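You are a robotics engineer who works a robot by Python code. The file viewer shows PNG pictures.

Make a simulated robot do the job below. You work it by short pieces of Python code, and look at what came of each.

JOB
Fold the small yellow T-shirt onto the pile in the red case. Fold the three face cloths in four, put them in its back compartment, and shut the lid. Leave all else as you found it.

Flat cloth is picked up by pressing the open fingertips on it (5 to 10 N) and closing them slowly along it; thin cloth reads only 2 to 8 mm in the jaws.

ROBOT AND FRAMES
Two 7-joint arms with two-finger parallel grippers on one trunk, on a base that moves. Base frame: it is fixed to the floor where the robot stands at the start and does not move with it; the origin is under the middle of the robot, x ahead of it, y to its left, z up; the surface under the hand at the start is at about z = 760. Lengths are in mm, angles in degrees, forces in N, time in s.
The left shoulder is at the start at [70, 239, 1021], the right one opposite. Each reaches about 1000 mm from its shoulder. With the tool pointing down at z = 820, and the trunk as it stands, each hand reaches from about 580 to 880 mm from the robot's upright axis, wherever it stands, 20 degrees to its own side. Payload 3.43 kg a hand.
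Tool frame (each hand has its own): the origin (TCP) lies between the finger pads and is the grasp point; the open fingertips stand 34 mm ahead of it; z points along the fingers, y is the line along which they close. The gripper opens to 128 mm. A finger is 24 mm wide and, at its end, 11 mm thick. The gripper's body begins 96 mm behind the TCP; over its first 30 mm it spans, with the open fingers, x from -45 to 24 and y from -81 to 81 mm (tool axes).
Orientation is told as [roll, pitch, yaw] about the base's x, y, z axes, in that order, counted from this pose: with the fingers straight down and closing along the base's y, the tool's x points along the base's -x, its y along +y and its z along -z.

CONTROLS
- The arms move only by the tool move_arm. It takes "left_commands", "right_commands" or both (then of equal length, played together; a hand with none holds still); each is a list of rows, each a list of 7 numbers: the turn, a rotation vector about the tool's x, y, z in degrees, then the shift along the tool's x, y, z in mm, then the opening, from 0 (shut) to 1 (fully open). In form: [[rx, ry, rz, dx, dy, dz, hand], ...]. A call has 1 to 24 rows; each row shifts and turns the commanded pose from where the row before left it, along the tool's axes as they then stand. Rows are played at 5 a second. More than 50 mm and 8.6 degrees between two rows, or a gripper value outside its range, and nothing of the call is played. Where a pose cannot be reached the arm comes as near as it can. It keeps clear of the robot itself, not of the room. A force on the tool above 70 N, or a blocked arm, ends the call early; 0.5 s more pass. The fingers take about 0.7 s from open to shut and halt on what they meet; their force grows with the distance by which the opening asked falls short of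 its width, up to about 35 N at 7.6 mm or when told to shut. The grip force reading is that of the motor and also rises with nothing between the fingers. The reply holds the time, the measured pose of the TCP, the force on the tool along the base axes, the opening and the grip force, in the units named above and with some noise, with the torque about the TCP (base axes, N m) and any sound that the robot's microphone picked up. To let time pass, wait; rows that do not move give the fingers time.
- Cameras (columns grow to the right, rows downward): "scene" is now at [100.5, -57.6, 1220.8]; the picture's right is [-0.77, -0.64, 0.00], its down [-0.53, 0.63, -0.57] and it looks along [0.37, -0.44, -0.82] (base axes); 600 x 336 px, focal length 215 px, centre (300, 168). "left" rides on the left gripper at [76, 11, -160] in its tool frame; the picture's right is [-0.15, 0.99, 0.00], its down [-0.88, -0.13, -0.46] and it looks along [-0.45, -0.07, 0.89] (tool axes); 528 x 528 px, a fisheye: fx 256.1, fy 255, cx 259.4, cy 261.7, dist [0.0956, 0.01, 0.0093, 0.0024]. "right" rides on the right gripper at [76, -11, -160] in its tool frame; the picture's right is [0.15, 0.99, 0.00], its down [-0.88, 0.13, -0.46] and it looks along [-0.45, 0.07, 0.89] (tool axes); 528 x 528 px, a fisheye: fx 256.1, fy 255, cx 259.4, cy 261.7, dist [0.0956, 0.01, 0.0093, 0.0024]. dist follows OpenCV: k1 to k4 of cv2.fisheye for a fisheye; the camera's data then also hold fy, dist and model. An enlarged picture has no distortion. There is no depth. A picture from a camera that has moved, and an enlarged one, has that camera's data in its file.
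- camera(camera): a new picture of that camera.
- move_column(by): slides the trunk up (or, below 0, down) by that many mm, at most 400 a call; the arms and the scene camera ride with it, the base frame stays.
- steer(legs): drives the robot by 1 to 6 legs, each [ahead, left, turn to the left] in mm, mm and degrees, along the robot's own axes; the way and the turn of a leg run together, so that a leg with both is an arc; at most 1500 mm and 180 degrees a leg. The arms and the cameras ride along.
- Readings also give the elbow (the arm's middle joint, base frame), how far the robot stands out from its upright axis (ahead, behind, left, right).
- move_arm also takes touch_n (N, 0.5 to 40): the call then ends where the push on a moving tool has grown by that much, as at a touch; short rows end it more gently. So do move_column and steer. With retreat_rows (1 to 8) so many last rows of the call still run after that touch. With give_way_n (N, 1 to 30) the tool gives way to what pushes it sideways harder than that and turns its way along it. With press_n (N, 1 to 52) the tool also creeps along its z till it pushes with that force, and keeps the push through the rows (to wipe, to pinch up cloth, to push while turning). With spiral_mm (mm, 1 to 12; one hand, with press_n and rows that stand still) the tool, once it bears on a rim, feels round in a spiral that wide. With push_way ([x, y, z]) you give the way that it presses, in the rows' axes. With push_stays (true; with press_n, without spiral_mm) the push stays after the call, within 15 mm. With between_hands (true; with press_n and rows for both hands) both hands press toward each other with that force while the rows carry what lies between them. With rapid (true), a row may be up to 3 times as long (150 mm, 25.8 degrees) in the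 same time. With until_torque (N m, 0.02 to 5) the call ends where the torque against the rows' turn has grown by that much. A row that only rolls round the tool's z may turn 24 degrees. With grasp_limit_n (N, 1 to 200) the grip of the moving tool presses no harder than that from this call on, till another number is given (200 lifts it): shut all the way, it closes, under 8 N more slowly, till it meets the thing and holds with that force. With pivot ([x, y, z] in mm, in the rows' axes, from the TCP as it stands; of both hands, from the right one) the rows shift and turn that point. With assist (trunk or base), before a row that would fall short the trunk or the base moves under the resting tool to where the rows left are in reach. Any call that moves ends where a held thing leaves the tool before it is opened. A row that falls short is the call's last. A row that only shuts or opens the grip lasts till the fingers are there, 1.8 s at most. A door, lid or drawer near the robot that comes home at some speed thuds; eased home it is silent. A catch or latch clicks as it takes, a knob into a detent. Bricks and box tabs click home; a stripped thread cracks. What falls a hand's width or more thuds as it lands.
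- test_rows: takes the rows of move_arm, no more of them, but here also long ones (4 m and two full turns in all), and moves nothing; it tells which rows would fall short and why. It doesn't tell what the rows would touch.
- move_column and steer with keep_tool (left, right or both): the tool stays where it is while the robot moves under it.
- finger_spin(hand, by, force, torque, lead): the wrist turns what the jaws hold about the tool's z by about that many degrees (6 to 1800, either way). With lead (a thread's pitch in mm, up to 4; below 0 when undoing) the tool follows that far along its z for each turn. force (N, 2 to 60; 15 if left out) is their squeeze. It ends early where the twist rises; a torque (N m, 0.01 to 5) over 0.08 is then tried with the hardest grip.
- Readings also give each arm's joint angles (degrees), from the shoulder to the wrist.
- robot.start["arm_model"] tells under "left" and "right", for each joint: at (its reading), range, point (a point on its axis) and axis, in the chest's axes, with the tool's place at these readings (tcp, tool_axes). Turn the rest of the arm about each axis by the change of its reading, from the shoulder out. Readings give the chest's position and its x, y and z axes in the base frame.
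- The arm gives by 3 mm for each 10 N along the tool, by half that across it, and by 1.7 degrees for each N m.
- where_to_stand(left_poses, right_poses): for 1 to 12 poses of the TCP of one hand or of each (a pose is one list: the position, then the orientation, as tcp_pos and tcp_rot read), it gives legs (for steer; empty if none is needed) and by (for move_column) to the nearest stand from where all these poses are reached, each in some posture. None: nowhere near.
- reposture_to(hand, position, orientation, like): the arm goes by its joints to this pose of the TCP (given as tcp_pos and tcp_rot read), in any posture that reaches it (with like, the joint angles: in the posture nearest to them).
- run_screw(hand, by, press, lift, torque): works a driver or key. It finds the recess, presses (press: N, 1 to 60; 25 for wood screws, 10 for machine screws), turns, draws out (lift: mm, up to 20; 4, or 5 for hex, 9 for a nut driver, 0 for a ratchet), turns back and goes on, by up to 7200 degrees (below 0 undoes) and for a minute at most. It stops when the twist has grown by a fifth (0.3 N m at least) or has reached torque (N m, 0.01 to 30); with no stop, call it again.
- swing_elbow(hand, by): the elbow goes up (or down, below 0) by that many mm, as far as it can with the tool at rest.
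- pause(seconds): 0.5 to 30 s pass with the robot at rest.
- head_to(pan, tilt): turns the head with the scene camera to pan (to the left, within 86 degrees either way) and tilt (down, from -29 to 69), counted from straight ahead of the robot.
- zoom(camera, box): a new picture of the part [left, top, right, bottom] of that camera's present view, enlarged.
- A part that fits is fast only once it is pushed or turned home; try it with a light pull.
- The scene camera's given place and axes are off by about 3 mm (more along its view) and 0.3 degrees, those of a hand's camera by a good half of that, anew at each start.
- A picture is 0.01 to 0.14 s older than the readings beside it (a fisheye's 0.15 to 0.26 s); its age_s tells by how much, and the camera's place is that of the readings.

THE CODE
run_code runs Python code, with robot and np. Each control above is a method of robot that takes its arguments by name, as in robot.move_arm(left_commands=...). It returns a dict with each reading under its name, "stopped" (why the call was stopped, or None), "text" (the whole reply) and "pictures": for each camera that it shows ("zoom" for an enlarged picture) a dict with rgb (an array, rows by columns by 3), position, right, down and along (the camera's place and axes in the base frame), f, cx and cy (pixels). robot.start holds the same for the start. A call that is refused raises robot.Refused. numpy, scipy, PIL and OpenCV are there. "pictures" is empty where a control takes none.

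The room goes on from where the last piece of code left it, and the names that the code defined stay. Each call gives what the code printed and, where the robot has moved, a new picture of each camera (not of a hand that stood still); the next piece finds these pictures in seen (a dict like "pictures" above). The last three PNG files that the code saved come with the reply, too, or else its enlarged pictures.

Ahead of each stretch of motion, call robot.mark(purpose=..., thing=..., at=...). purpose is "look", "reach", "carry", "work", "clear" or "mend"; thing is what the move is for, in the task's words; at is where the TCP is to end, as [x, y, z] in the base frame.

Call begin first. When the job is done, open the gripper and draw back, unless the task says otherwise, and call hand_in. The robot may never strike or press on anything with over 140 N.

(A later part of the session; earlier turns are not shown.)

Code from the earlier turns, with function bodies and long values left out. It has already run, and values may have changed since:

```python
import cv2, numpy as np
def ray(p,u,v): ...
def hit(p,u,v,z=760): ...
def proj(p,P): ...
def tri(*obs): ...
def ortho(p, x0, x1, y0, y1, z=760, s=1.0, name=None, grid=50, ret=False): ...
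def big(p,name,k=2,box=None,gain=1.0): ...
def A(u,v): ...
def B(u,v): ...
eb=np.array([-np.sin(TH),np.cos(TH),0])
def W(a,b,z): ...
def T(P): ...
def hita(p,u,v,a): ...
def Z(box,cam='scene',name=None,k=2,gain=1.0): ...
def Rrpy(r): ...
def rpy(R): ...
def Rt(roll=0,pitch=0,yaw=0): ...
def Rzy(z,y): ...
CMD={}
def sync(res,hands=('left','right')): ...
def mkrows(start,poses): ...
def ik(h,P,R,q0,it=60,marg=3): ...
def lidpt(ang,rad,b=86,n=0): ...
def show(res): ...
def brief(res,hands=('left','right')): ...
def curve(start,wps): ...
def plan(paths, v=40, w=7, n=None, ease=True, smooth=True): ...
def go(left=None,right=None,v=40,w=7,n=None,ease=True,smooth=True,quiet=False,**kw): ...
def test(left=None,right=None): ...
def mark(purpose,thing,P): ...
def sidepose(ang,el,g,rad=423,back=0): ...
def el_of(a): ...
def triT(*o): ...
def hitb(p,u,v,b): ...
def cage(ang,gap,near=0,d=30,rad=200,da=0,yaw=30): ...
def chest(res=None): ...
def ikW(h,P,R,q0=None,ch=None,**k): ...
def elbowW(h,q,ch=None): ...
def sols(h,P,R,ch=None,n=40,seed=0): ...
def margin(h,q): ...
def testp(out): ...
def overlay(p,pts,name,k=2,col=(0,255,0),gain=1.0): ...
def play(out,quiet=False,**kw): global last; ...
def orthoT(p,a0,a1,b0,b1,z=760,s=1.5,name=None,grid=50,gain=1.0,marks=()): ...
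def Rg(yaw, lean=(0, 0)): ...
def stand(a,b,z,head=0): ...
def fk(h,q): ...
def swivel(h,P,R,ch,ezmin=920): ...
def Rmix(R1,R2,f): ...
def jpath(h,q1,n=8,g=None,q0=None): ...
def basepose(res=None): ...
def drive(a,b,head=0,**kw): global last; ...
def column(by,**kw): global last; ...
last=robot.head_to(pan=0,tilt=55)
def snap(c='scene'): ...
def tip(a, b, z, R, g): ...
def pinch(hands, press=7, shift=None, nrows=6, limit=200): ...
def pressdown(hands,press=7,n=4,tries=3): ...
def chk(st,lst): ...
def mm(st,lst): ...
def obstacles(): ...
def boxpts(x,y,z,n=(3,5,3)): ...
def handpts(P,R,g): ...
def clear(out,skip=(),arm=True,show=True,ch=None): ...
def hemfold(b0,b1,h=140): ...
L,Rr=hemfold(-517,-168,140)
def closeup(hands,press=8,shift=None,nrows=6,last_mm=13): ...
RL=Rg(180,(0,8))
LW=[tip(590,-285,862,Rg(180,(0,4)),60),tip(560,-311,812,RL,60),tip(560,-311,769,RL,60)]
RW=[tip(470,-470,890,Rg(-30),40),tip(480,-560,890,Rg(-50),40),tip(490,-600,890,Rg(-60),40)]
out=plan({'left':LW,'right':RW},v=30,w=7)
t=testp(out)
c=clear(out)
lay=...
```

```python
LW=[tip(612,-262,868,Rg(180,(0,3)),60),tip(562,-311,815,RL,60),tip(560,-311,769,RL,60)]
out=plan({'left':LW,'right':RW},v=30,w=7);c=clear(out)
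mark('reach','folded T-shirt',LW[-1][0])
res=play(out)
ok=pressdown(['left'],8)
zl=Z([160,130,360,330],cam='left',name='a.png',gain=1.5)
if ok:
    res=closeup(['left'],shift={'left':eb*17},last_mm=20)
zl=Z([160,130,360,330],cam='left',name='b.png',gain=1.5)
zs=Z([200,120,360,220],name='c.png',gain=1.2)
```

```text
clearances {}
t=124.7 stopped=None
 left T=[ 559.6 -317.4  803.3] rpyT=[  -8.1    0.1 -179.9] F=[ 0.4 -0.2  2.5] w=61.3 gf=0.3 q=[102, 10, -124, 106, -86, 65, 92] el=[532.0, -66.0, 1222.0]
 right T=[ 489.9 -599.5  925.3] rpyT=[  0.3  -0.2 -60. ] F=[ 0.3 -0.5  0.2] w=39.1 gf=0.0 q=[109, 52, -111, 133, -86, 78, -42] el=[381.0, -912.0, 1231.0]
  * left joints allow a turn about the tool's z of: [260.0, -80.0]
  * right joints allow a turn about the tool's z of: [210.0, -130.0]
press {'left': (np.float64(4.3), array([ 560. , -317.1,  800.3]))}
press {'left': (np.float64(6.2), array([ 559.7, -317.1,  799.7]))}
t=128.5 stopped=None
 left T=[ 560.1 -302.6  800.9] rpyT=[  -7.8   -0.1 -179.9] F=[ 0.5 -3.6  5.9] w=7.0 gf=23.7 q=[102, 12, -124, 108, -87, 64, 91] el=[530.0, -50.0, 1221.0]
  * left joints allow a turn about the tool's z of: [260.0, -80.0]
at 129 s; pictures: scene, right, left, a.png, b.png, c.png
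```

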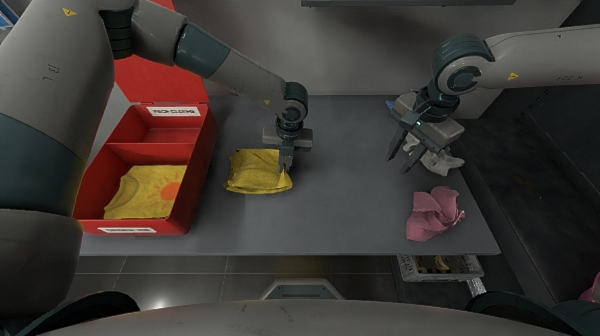

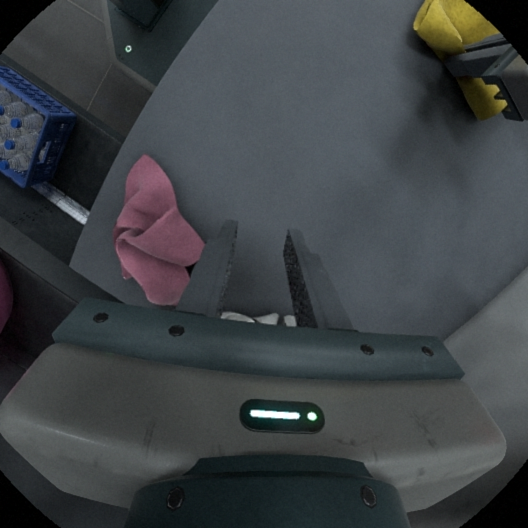

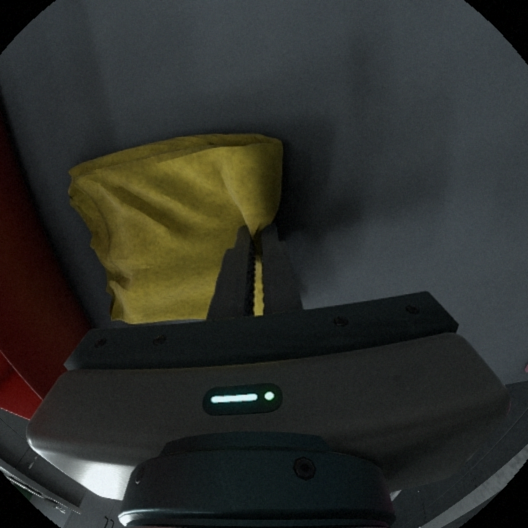

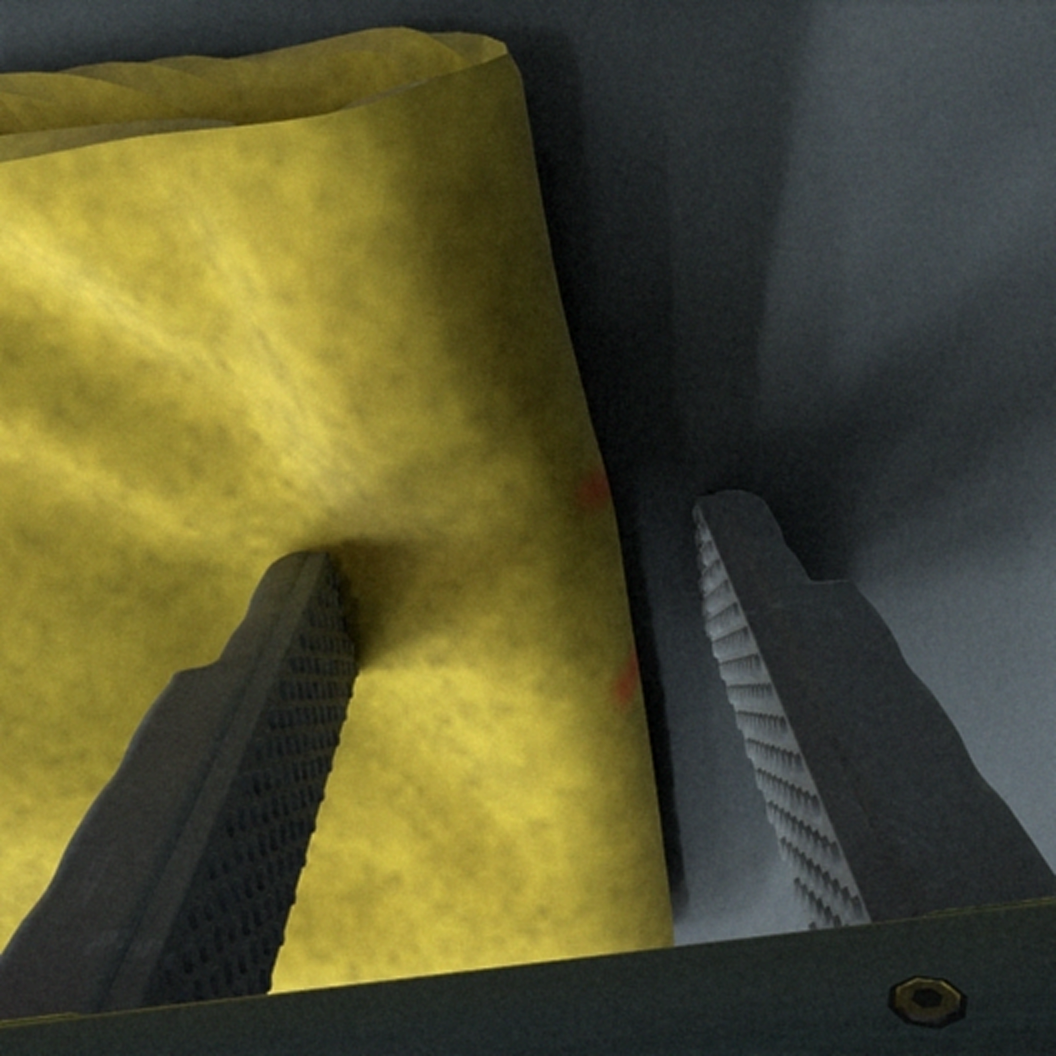

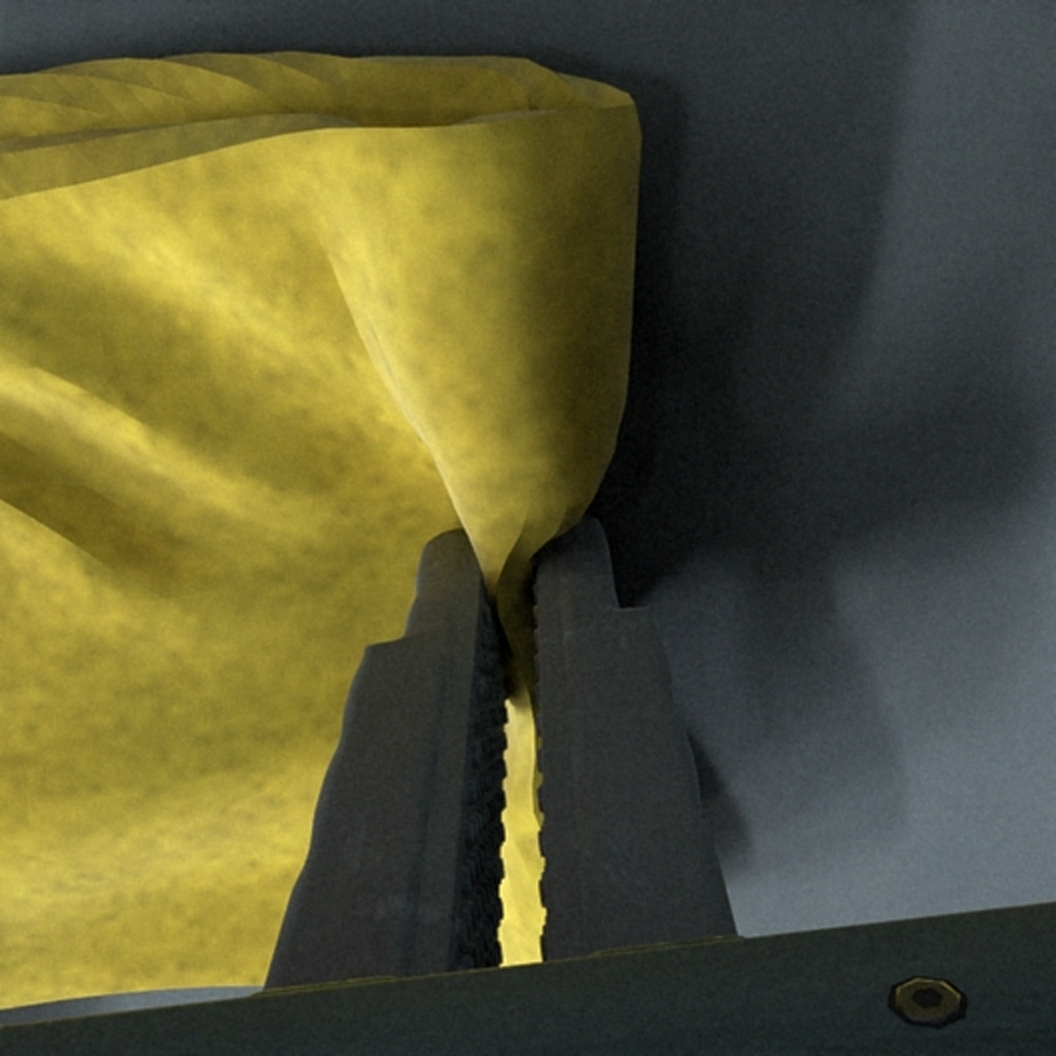

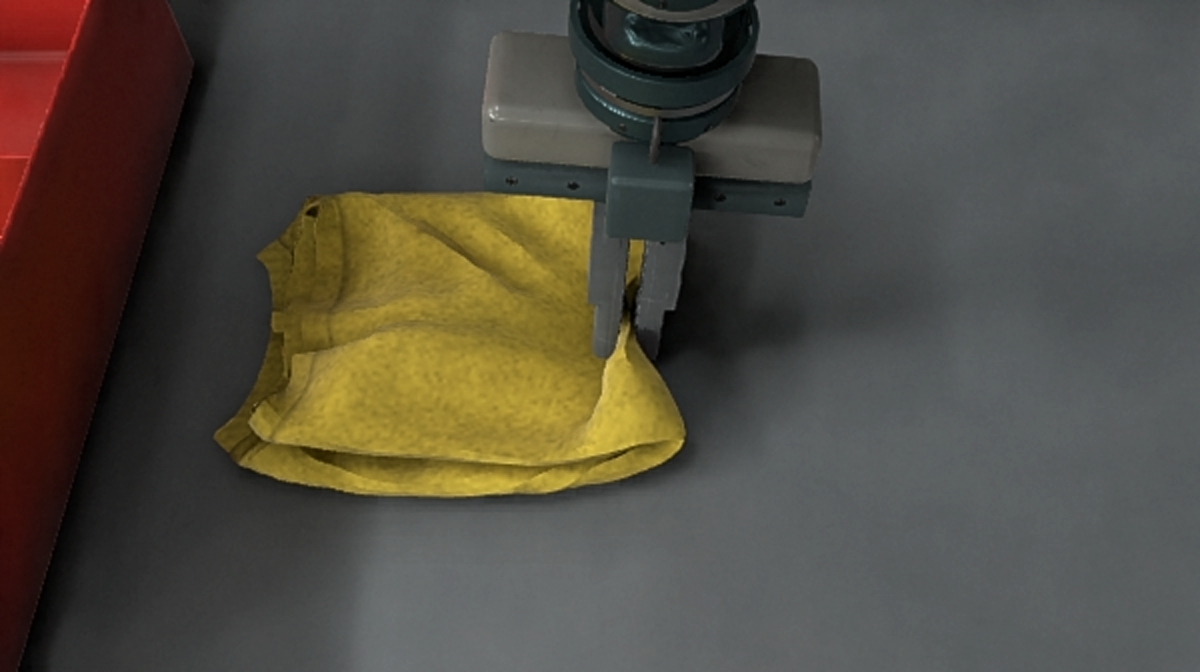

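```python
LW=[tip(560,-292,810,Rg(180,(0,6)),0),tip(558,-255,900,Rg(180,(0,2)),0),tip(552,-225,985,Rg(176),0),tip(540,-205,1050,Rg(150),0)]
out=plan({'left':LW},v=28,w=6)
t=testp(out);print(t);c=clear(out)
if 'every' in t and c>15:
    mark('carry','folded T-shirt',tip(472,17,825,Rg(0,(0,22)),0)[0])
    res=play(out)
    zs=Z([140,30,380,200],name='a.png',gain=1.2)
```

```text
every row is in reach
clearances {}
t=132.7 stopped=None
 left T=[ 540.5 -203.  1083. ] rpyT=[  0.3   0.3 150. ] F=[ 0.6  0.  -0.2] w=6.7 gf=23.4 q=[124, 36, -106, 116, -63, 83, 45] el=[418.0, 116.0, 1345.0]
  * left joints allow a turn about the tool's z of: [220.0, -150.0]
at 133 s; pictures: scene, left, a.png
```

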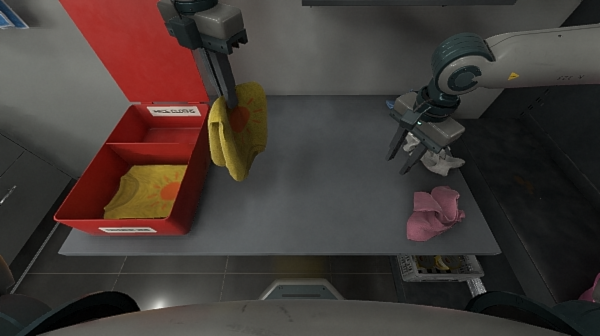

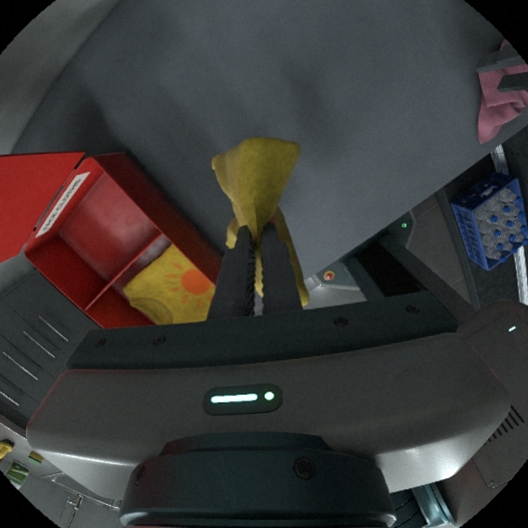

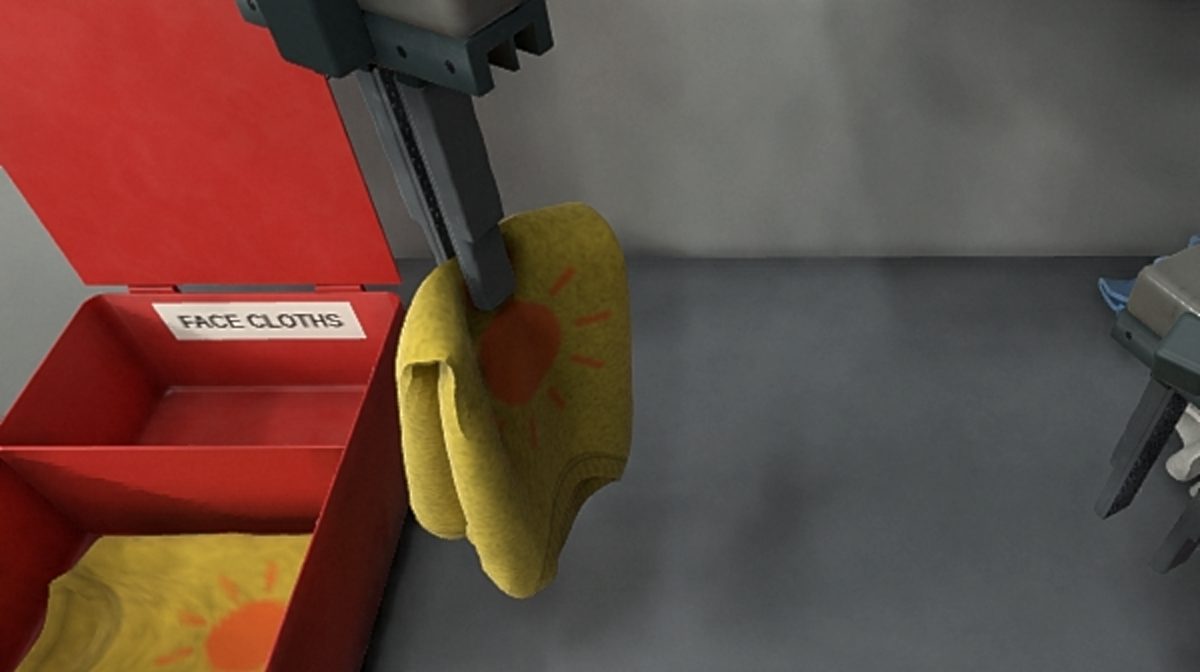

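```python
LW=[tip(515,-140,1092,Rg(100),0),tip(485,-20,1100,Rg(45,(0,8)),0),tip(468,75,1092,Rg(0,(0,20)),0),tip(468,100,1070,Rg(0,(0,28)),0)]
out=plan({'left':LW},v=30,w=8)
t=testp(out);print(len(out['left']),t);c=clear(out)
t2=testp(plan({'left':LW+[tip(468,100,960,Rg(0,(0,33)),0),tip(470,15,825,Rg(0,(0,22)),0)]}));print(t2)
if 'every' in t and 'every' in t2 and c>15:
    res=play(out)
    zs=Z([20,30,260,240],name='a.png',gain=1.2)
```

```text
22 every row is in reach
clearances {}
every row is in reach
t=138.7 stopped=None
 left T=[ 468.5   85.2 1100.9] rpyT=[27.9  0.4  0. ] F=[ 0.9 -1.3 -0.8] w=6.3 gf=21.6 q=[141, 61, -123, 128, -79, 111, -122] el=[271.0, 251.0, 1315.0]
  * left joints allow a turn about the tool's z of: [50.0, -290.0]
at 139 s; pictures: scene, left, a.png
```

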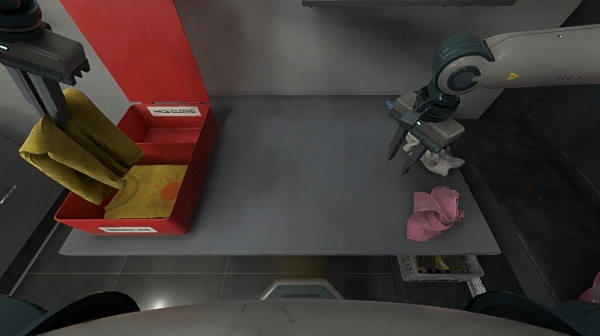

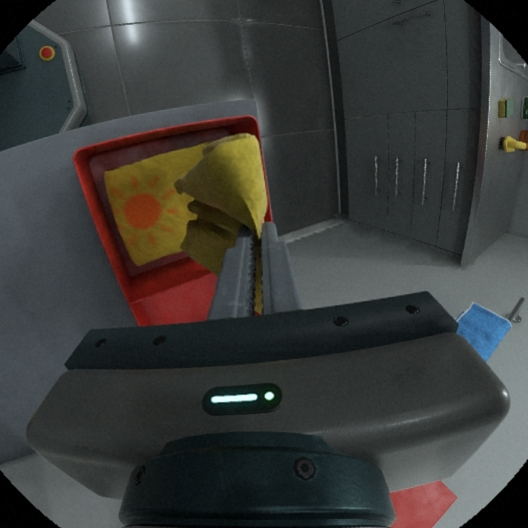

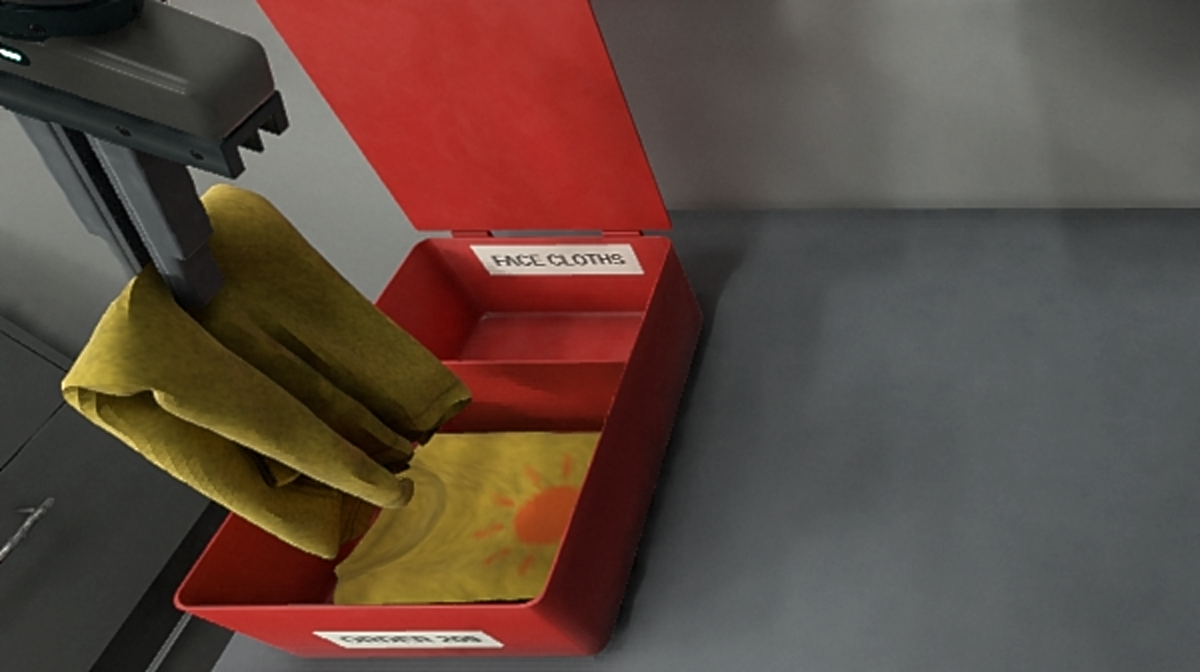

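```python
zl=Z([150,110,310,300],cam='left',name='a.png',gain=1.6)
for z in (880,895,910): print(z,[T(hit(zs,u,v,z)) for u,v in ((470,397),(412,485),(335,557))])
pr=snap('right');big(pr,'b.png',k=2,gain=1.3)
```

```text
880 [array([540.6,  73. , 880. ]), array([451.6,  83. , 880. ]), array([389.4, 112. , 880. ])]
895 [array([528.6,  59.4, 895. ]), array([442.4,  69.1, 895. ]), array([382.2,  97.1, 895. ])]
910 [array([516.6,  45.8, 910. ]), array([433.3,  55.2, 910. ]), array([375.1,  82.3, 910. ])]
at 140 s; pictures: a.png, b.png
```

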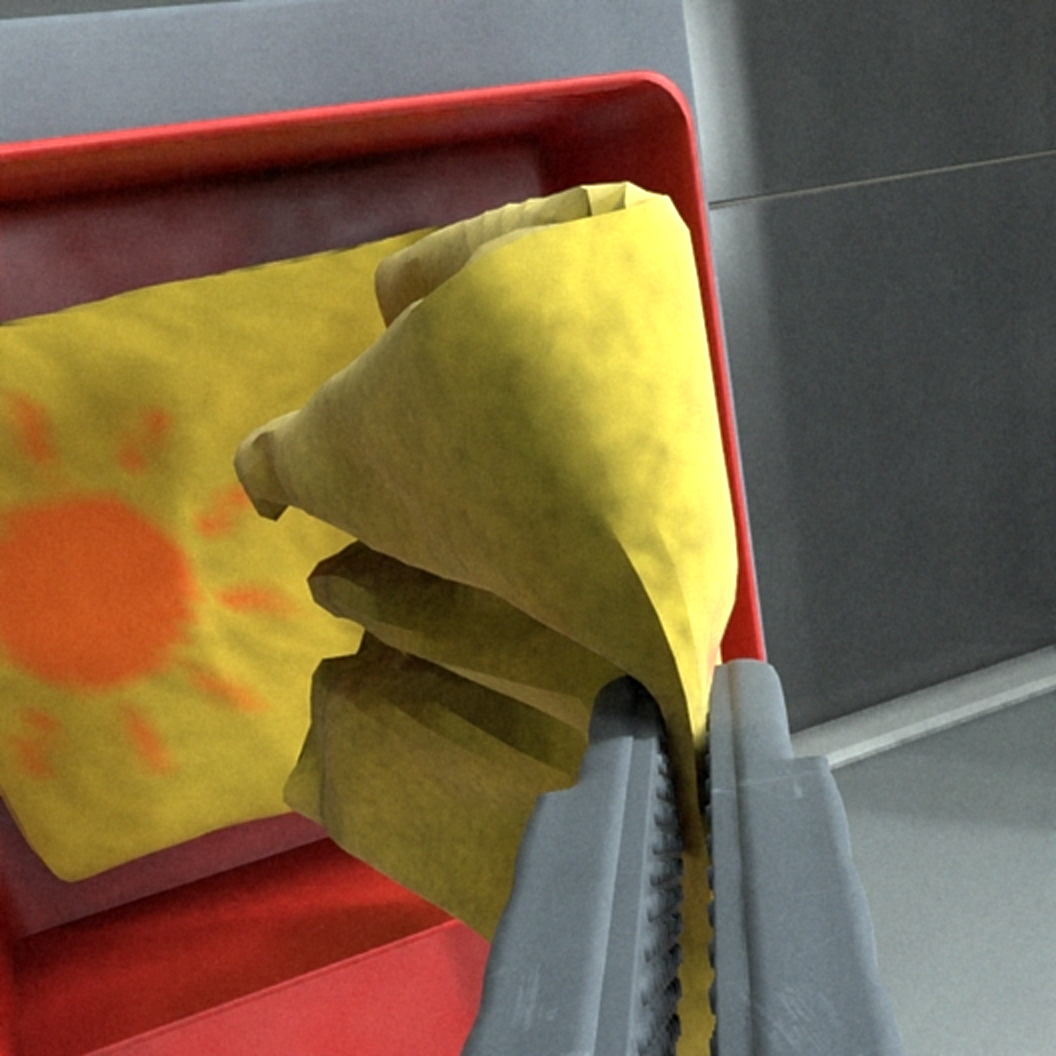

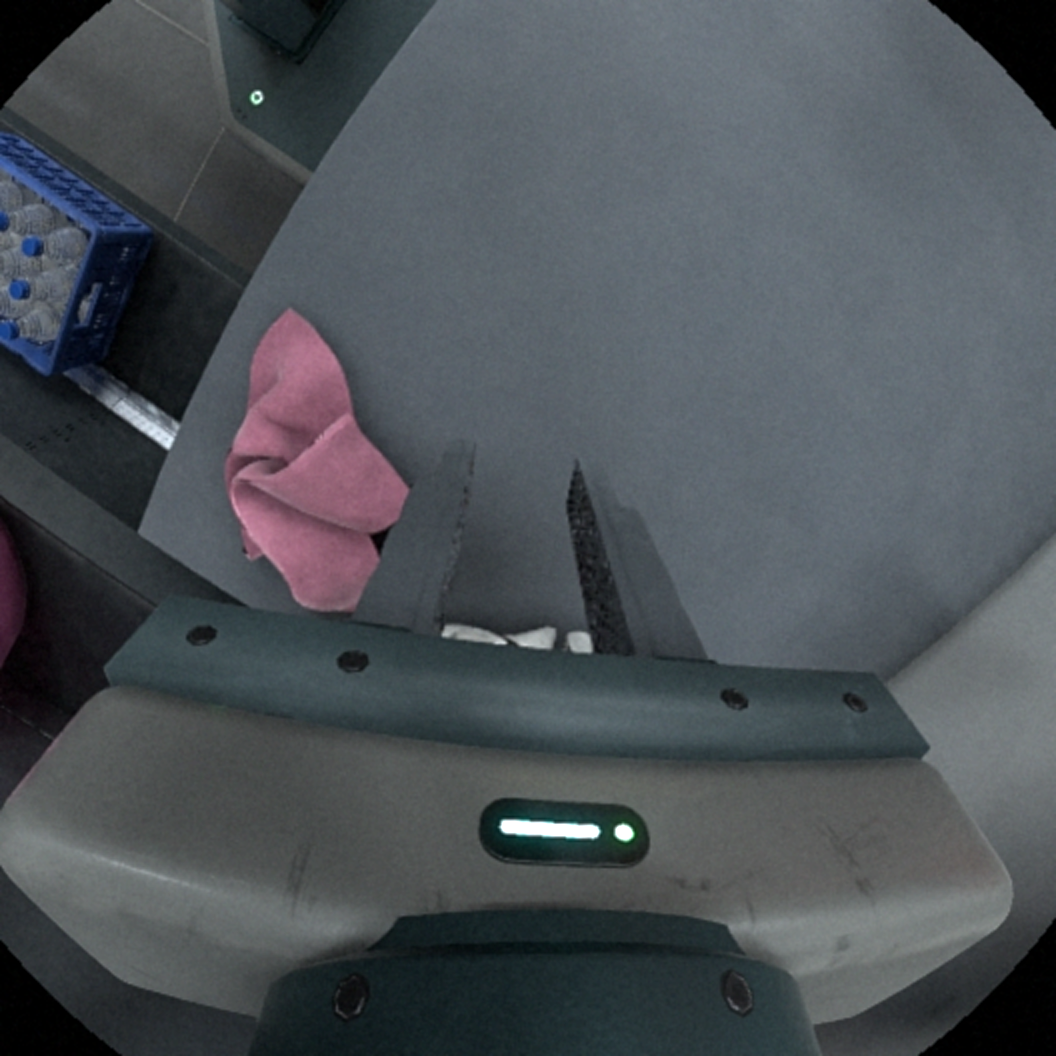

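```python
print(triT((zs,470,397),(zl,285,800)),triT((zs,412,485),(zl,237,462)),triT((zs,335,557),(zl,385,275)),triT((zs,62,385),(zl,668,197)))
```

```text
(array([516.9,  48. , 907.9]), [1.3, 1.3]) (array([432.2,  60.8, 906.2]), [3.9, 3.9]) (array([393.4, 119.6, 872.1]), [0.3, 0.3]) (array([ 390.6,  104.4, 1077.6]), [0.5, 0.5])
at 140 s; pictures: none, as the robot has not moved
```

```python
LW=[tip(470,200,1092,Rg(0,(0,20)),0),tip(470,285,1075,Rg(0,(0,16)),0),tip(470,298,1010,Rg(0,(0,20)),0),tip(470,270,975,Rg(0,(0,26)),0),tip(470,205,955,Rg(0,(0,33)),0),tip(470,135,915,Rg(0,(0,36)),0)]
out=plan({'left':LW},v=27,w=6)
t=testp(out);print(len(out['left']),t);c=clear(out)
t2=testp(plan({'left':LW+[tip(470,65,868,Rg(0,(0,32)),0),tip(470,12,828,Rg(0,(0,22)),0)]}));print(t2)
if 'every' in t and 'every' in t2 and c>15:
    res=play(out)
    zs=Z([20,90,240,250],name='a.png',gain=1.2)
```

```text
19 every row is in reach
clearances {}
every row is in reach
t=144.4 stopped=None
 left T=[469.3 116.3 942.2] rpyT=[36.1 -0.1  0.1] F=[ 0.9 -0.1  0. ] w=6.3 gf=21.4 q=[121, 63, -131, 135, -103, 105, -112] el=[310.0, 257.0, 1243.0]
  * left joints allow a turn about the tool's z of: [60.0, -280.0]
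at 145 s; pictures: scene, left, a.png
```

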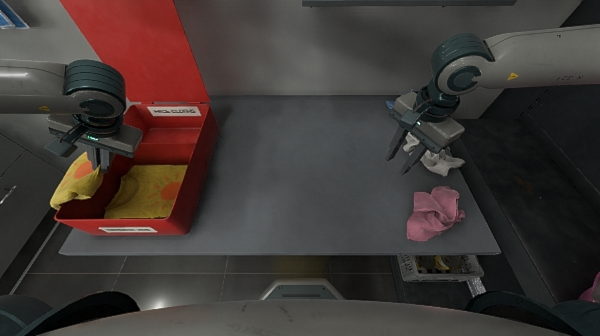

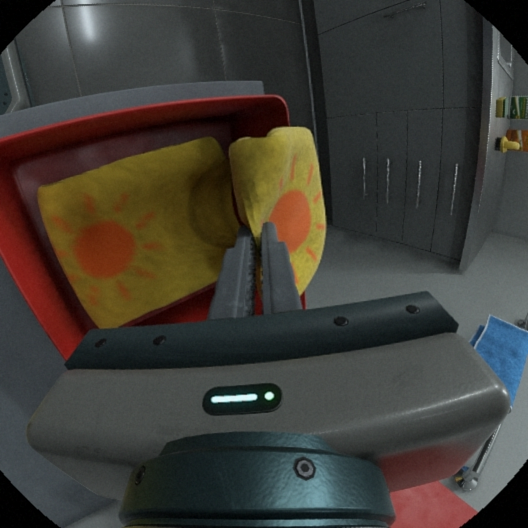

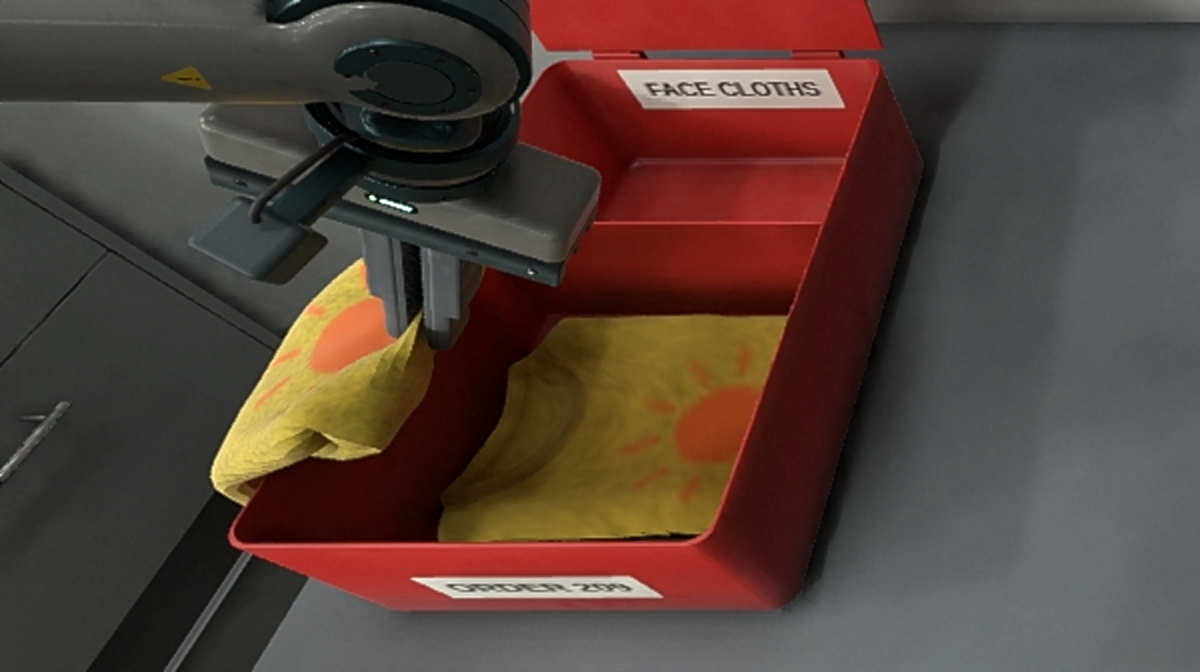

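```python
LW=[tip(471,75,893,Rg(0,(0,32)),0),tip(472,25,868,Rg(0,(0,20)),0),tip(472,0,845,Rg(0,(0,9)),0),tip(472,-3,828,Rg(0,(0,6)),0)]
out=plan({'left':LW},v=18,w=4)
t=testp(out);print(len(out['left']),t);c=clear(out)
if 'every' in t and c>4:
    res=play(out)
    zs=Z([40,110,240,250],name='a.png',gain=1.2)
    zl=Z([130,90,480,340],cam='left',name='b.png',gain=1.4)
```

```text
12 every row is in reach
clearances {('left', 'caseR'): (15, 11)}
t=149.0 stopped=None
 left T=[472.2  -5.3 862.4] rpyT=[5.9 0.1 0. ] F=[0.1 0.5 0.2] w=6.3 gf=21.4 q=[109, 63, -123, 134, -97, 78, -110] el=[324.0, 258.0, 1203.0]
  * left joints allow a turn about the tool's z of: [60.0, -280.0]
at 149 s; pictures: scene, left, a.png, b.png
```

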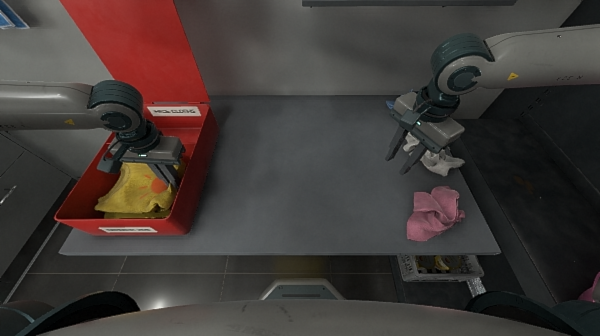

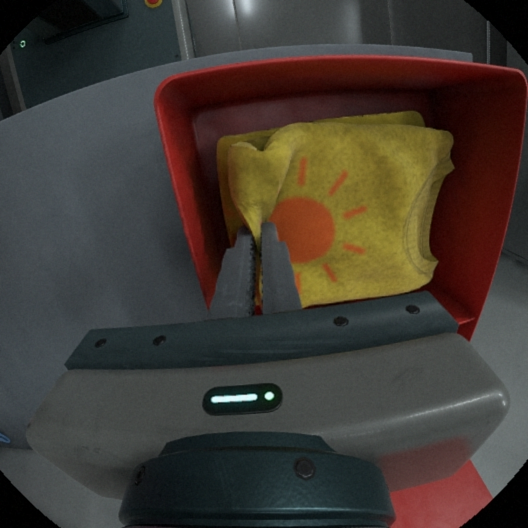

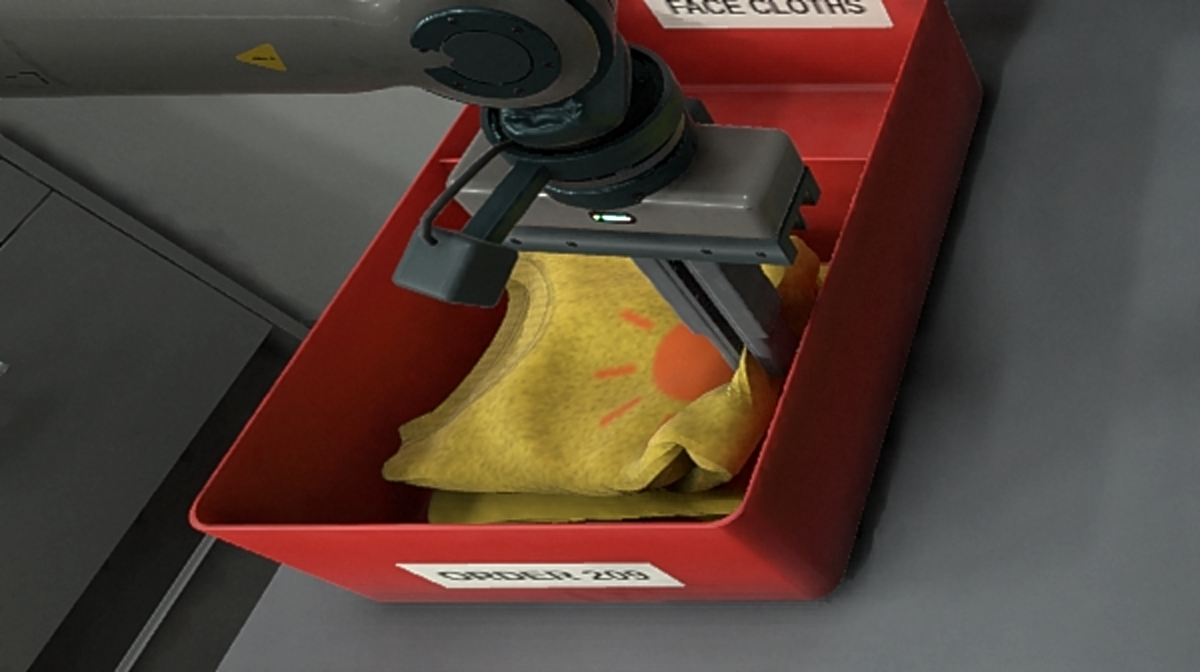

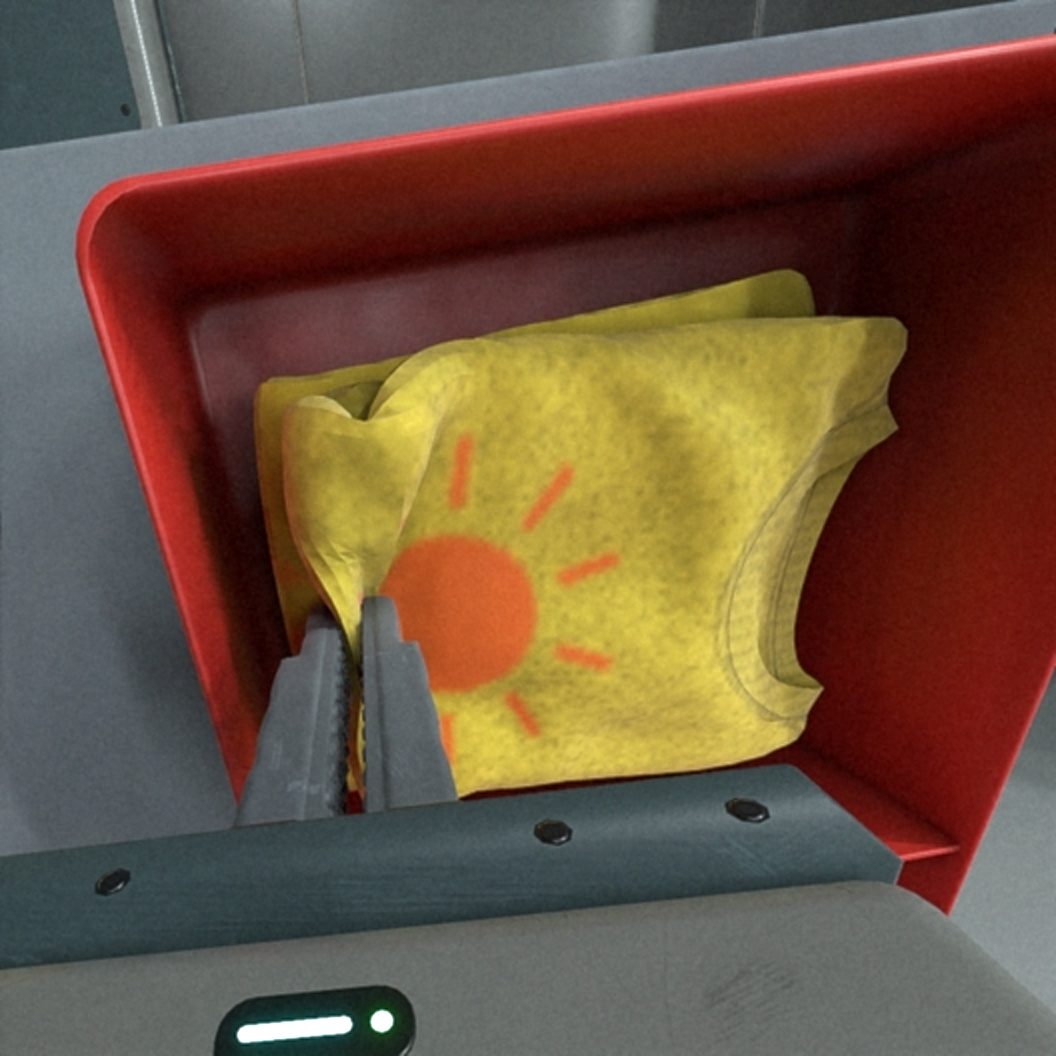

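```python
print(triT((zs,400,430),(zl,898,428)),triT((zs,385,468),(zl,905,325)),triT((zs,660,425),(zl,365,418)))
orthoT(zl,340,620,-70,240,z=826,s=3,name='a.png',grid=25)
orthoT(zl,340,620,-70,240,z=800,s=3,name='b.png',grid=25)
```

```text
(array([439.6, 211.5, 802.9]), [0.9, 0.9]) (array([404.2, 181.1, 827.8]), [1.5, 1.5]) (array([402.9,   3.6, 881. ]), [0.3, 0.3])
at 149 s; pictures: a.png, b.png
```

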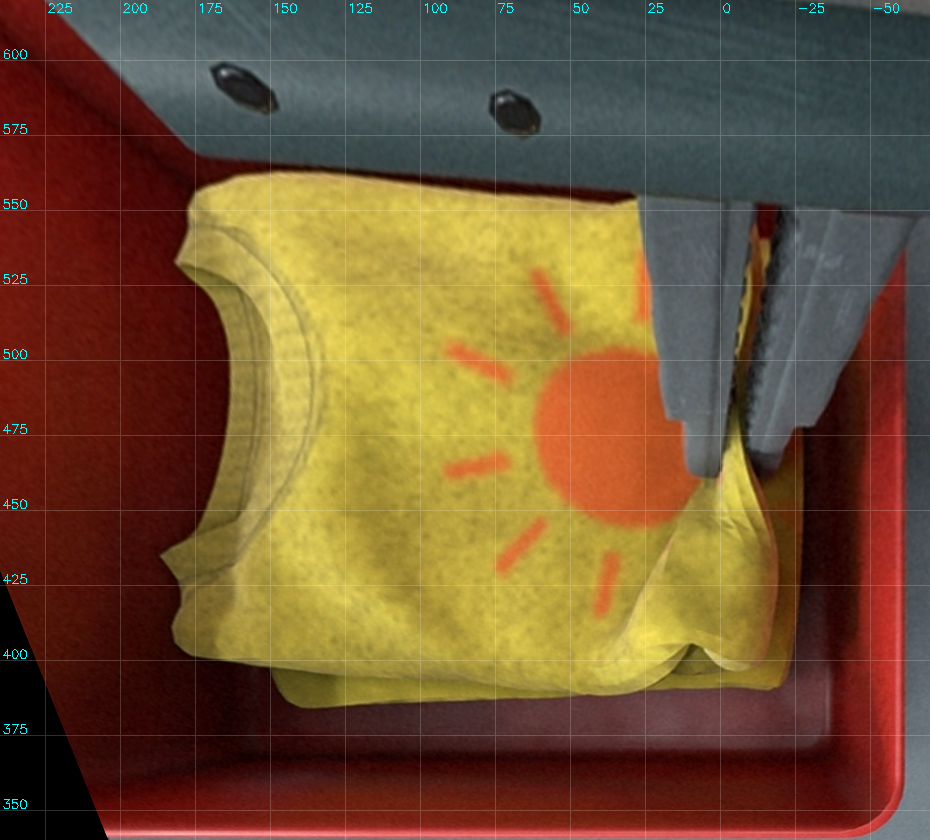

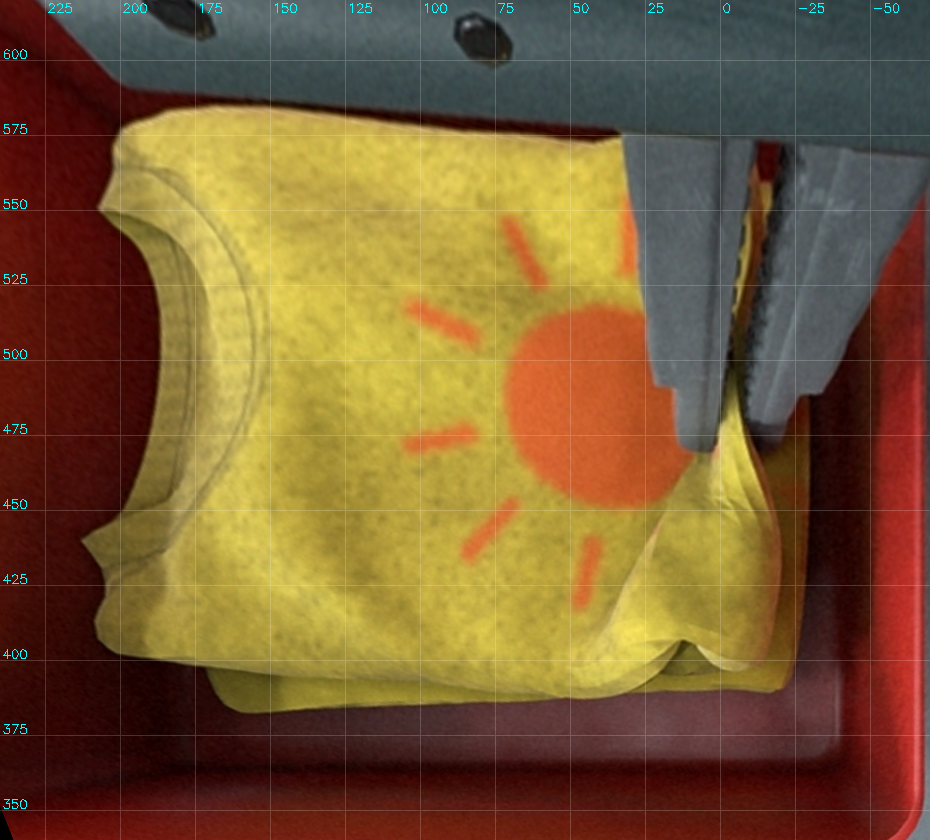

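```python
R6=Rg(0,(0,5))
res=go(left=[tip(469,-8,824,R6,0)],n=2,quiet=True)
mark('clear','folded T-shirt',W(470,-20,980))
res=go(left=[tip(469,-6,824,R6,18)],n=1,quiet=True)
out=plan({'left':[tip(469,-7,850,R6,19),tip(469,-12,890,R6,20),tip(470,-20,945,Rg(0),24)]},v=22)
c=clear(out)
res=play(out)
zs=Z([40,110,240,250],name='a.png',gain=1.2)
zl=Z([130,90,440,340],cam='left',name='b.png',gain=1.4)
```

```text
clearances {('left', 'caseR'): (4, 0)}
t=152.4 stopped=None
 left T=[469.6 -19.7 979.3] rpyT=[0.2 0.  0. ] F=[ 0.7  0.2 -0.6] w=24.4 gf=0.1 q=[121, 66, -115, 133, -78, 85, -116] el=[291.0, 267.0, 1241.0]
  * left joints allow a turn about the tool's z of: [50.0, -290.0]
at 152 s; pictures: scene, left, a.png, b.png
```

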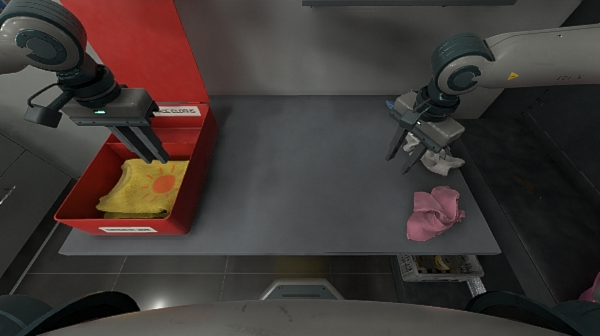

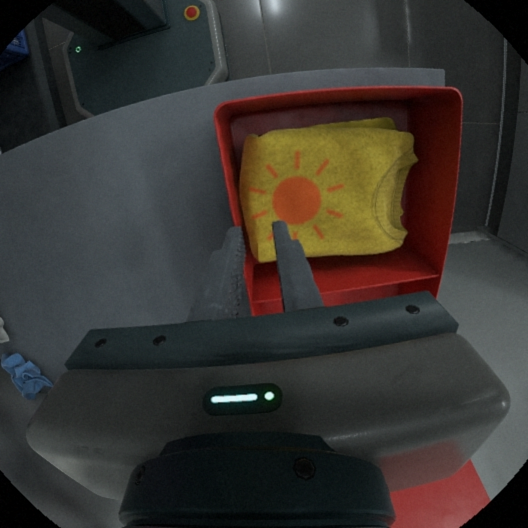

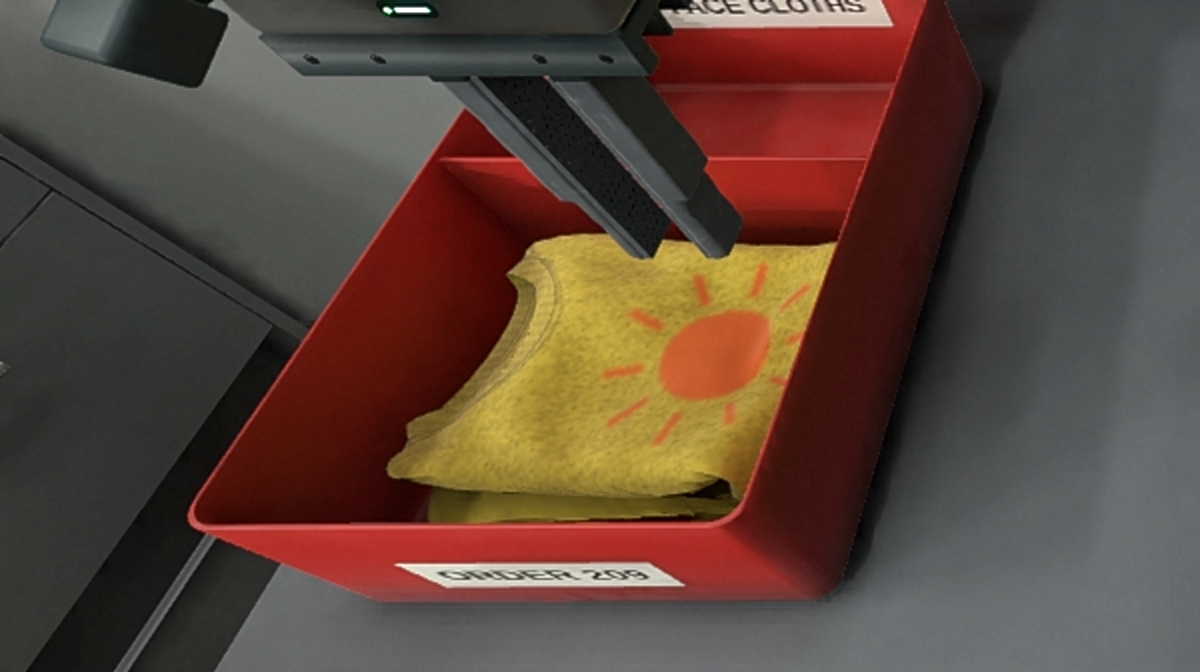

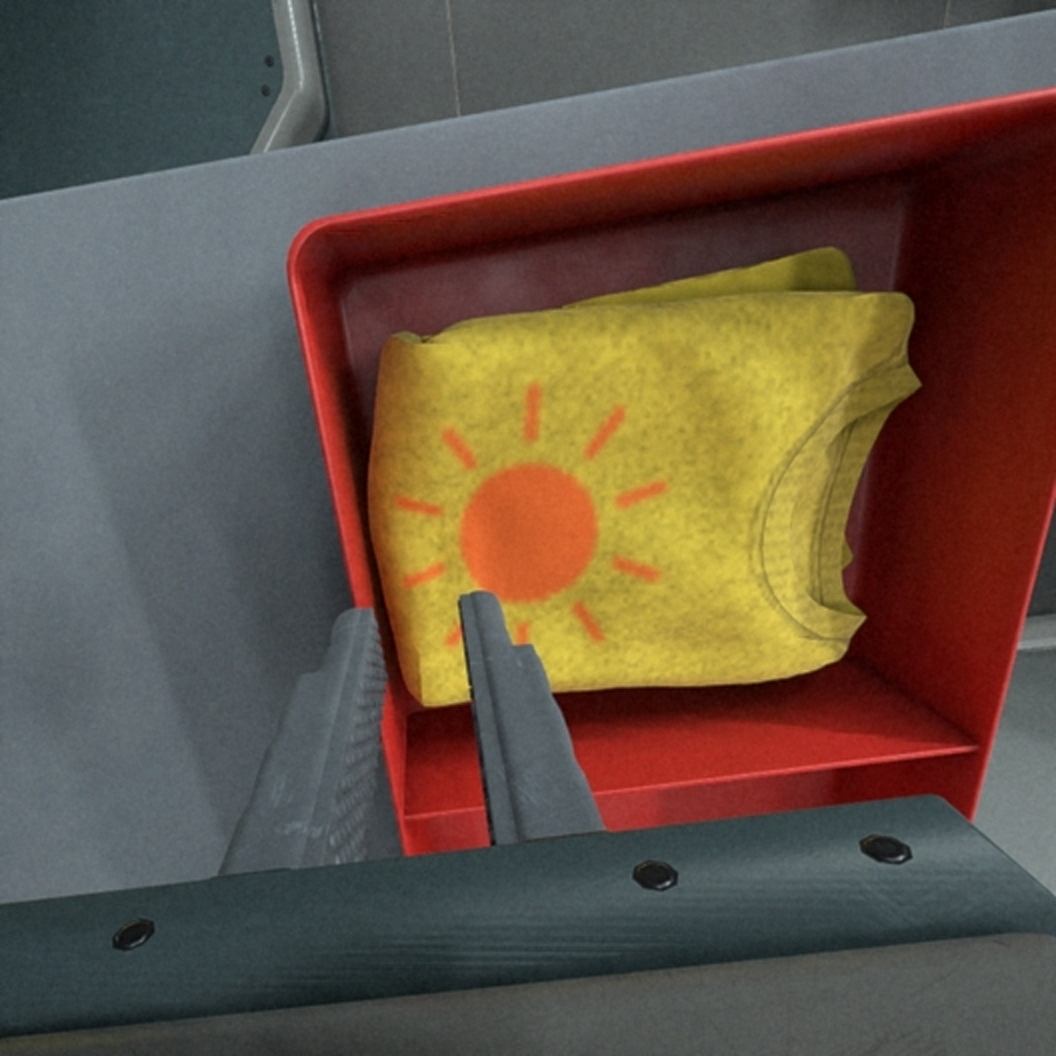

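```python
print('sun',triT((zs,715,355),(zl,529,531)),'ray',triT((zs,763,265),(zl,524,640)),triT((zs,730,422),(zl,447,430)),triT((zs,390,467),(zl,912,300)))
orthoT(zl,340,620,-70,240,z=832,s=3,name='c.png',grid=25)
zp=Z([392,178,480,248],name='a.png',gain=1.3)
zq=Z([95,140,235,320],cam='right',name='b.png',gain=1.4)
```

```text
sun (array([471.6,  25.6, 832.5]), [0.6, 0.6]) ray (array([525.9,  16.7, 837.1]), [6.3, 6.3]) (array([424.2,  -4.4, 841.6]), [0.3, 0.3]) (array([405.1, 180.1, 827.6]), [0.2, 0.2])
at 152 s; pictures: c.png, a.png, b.png
```

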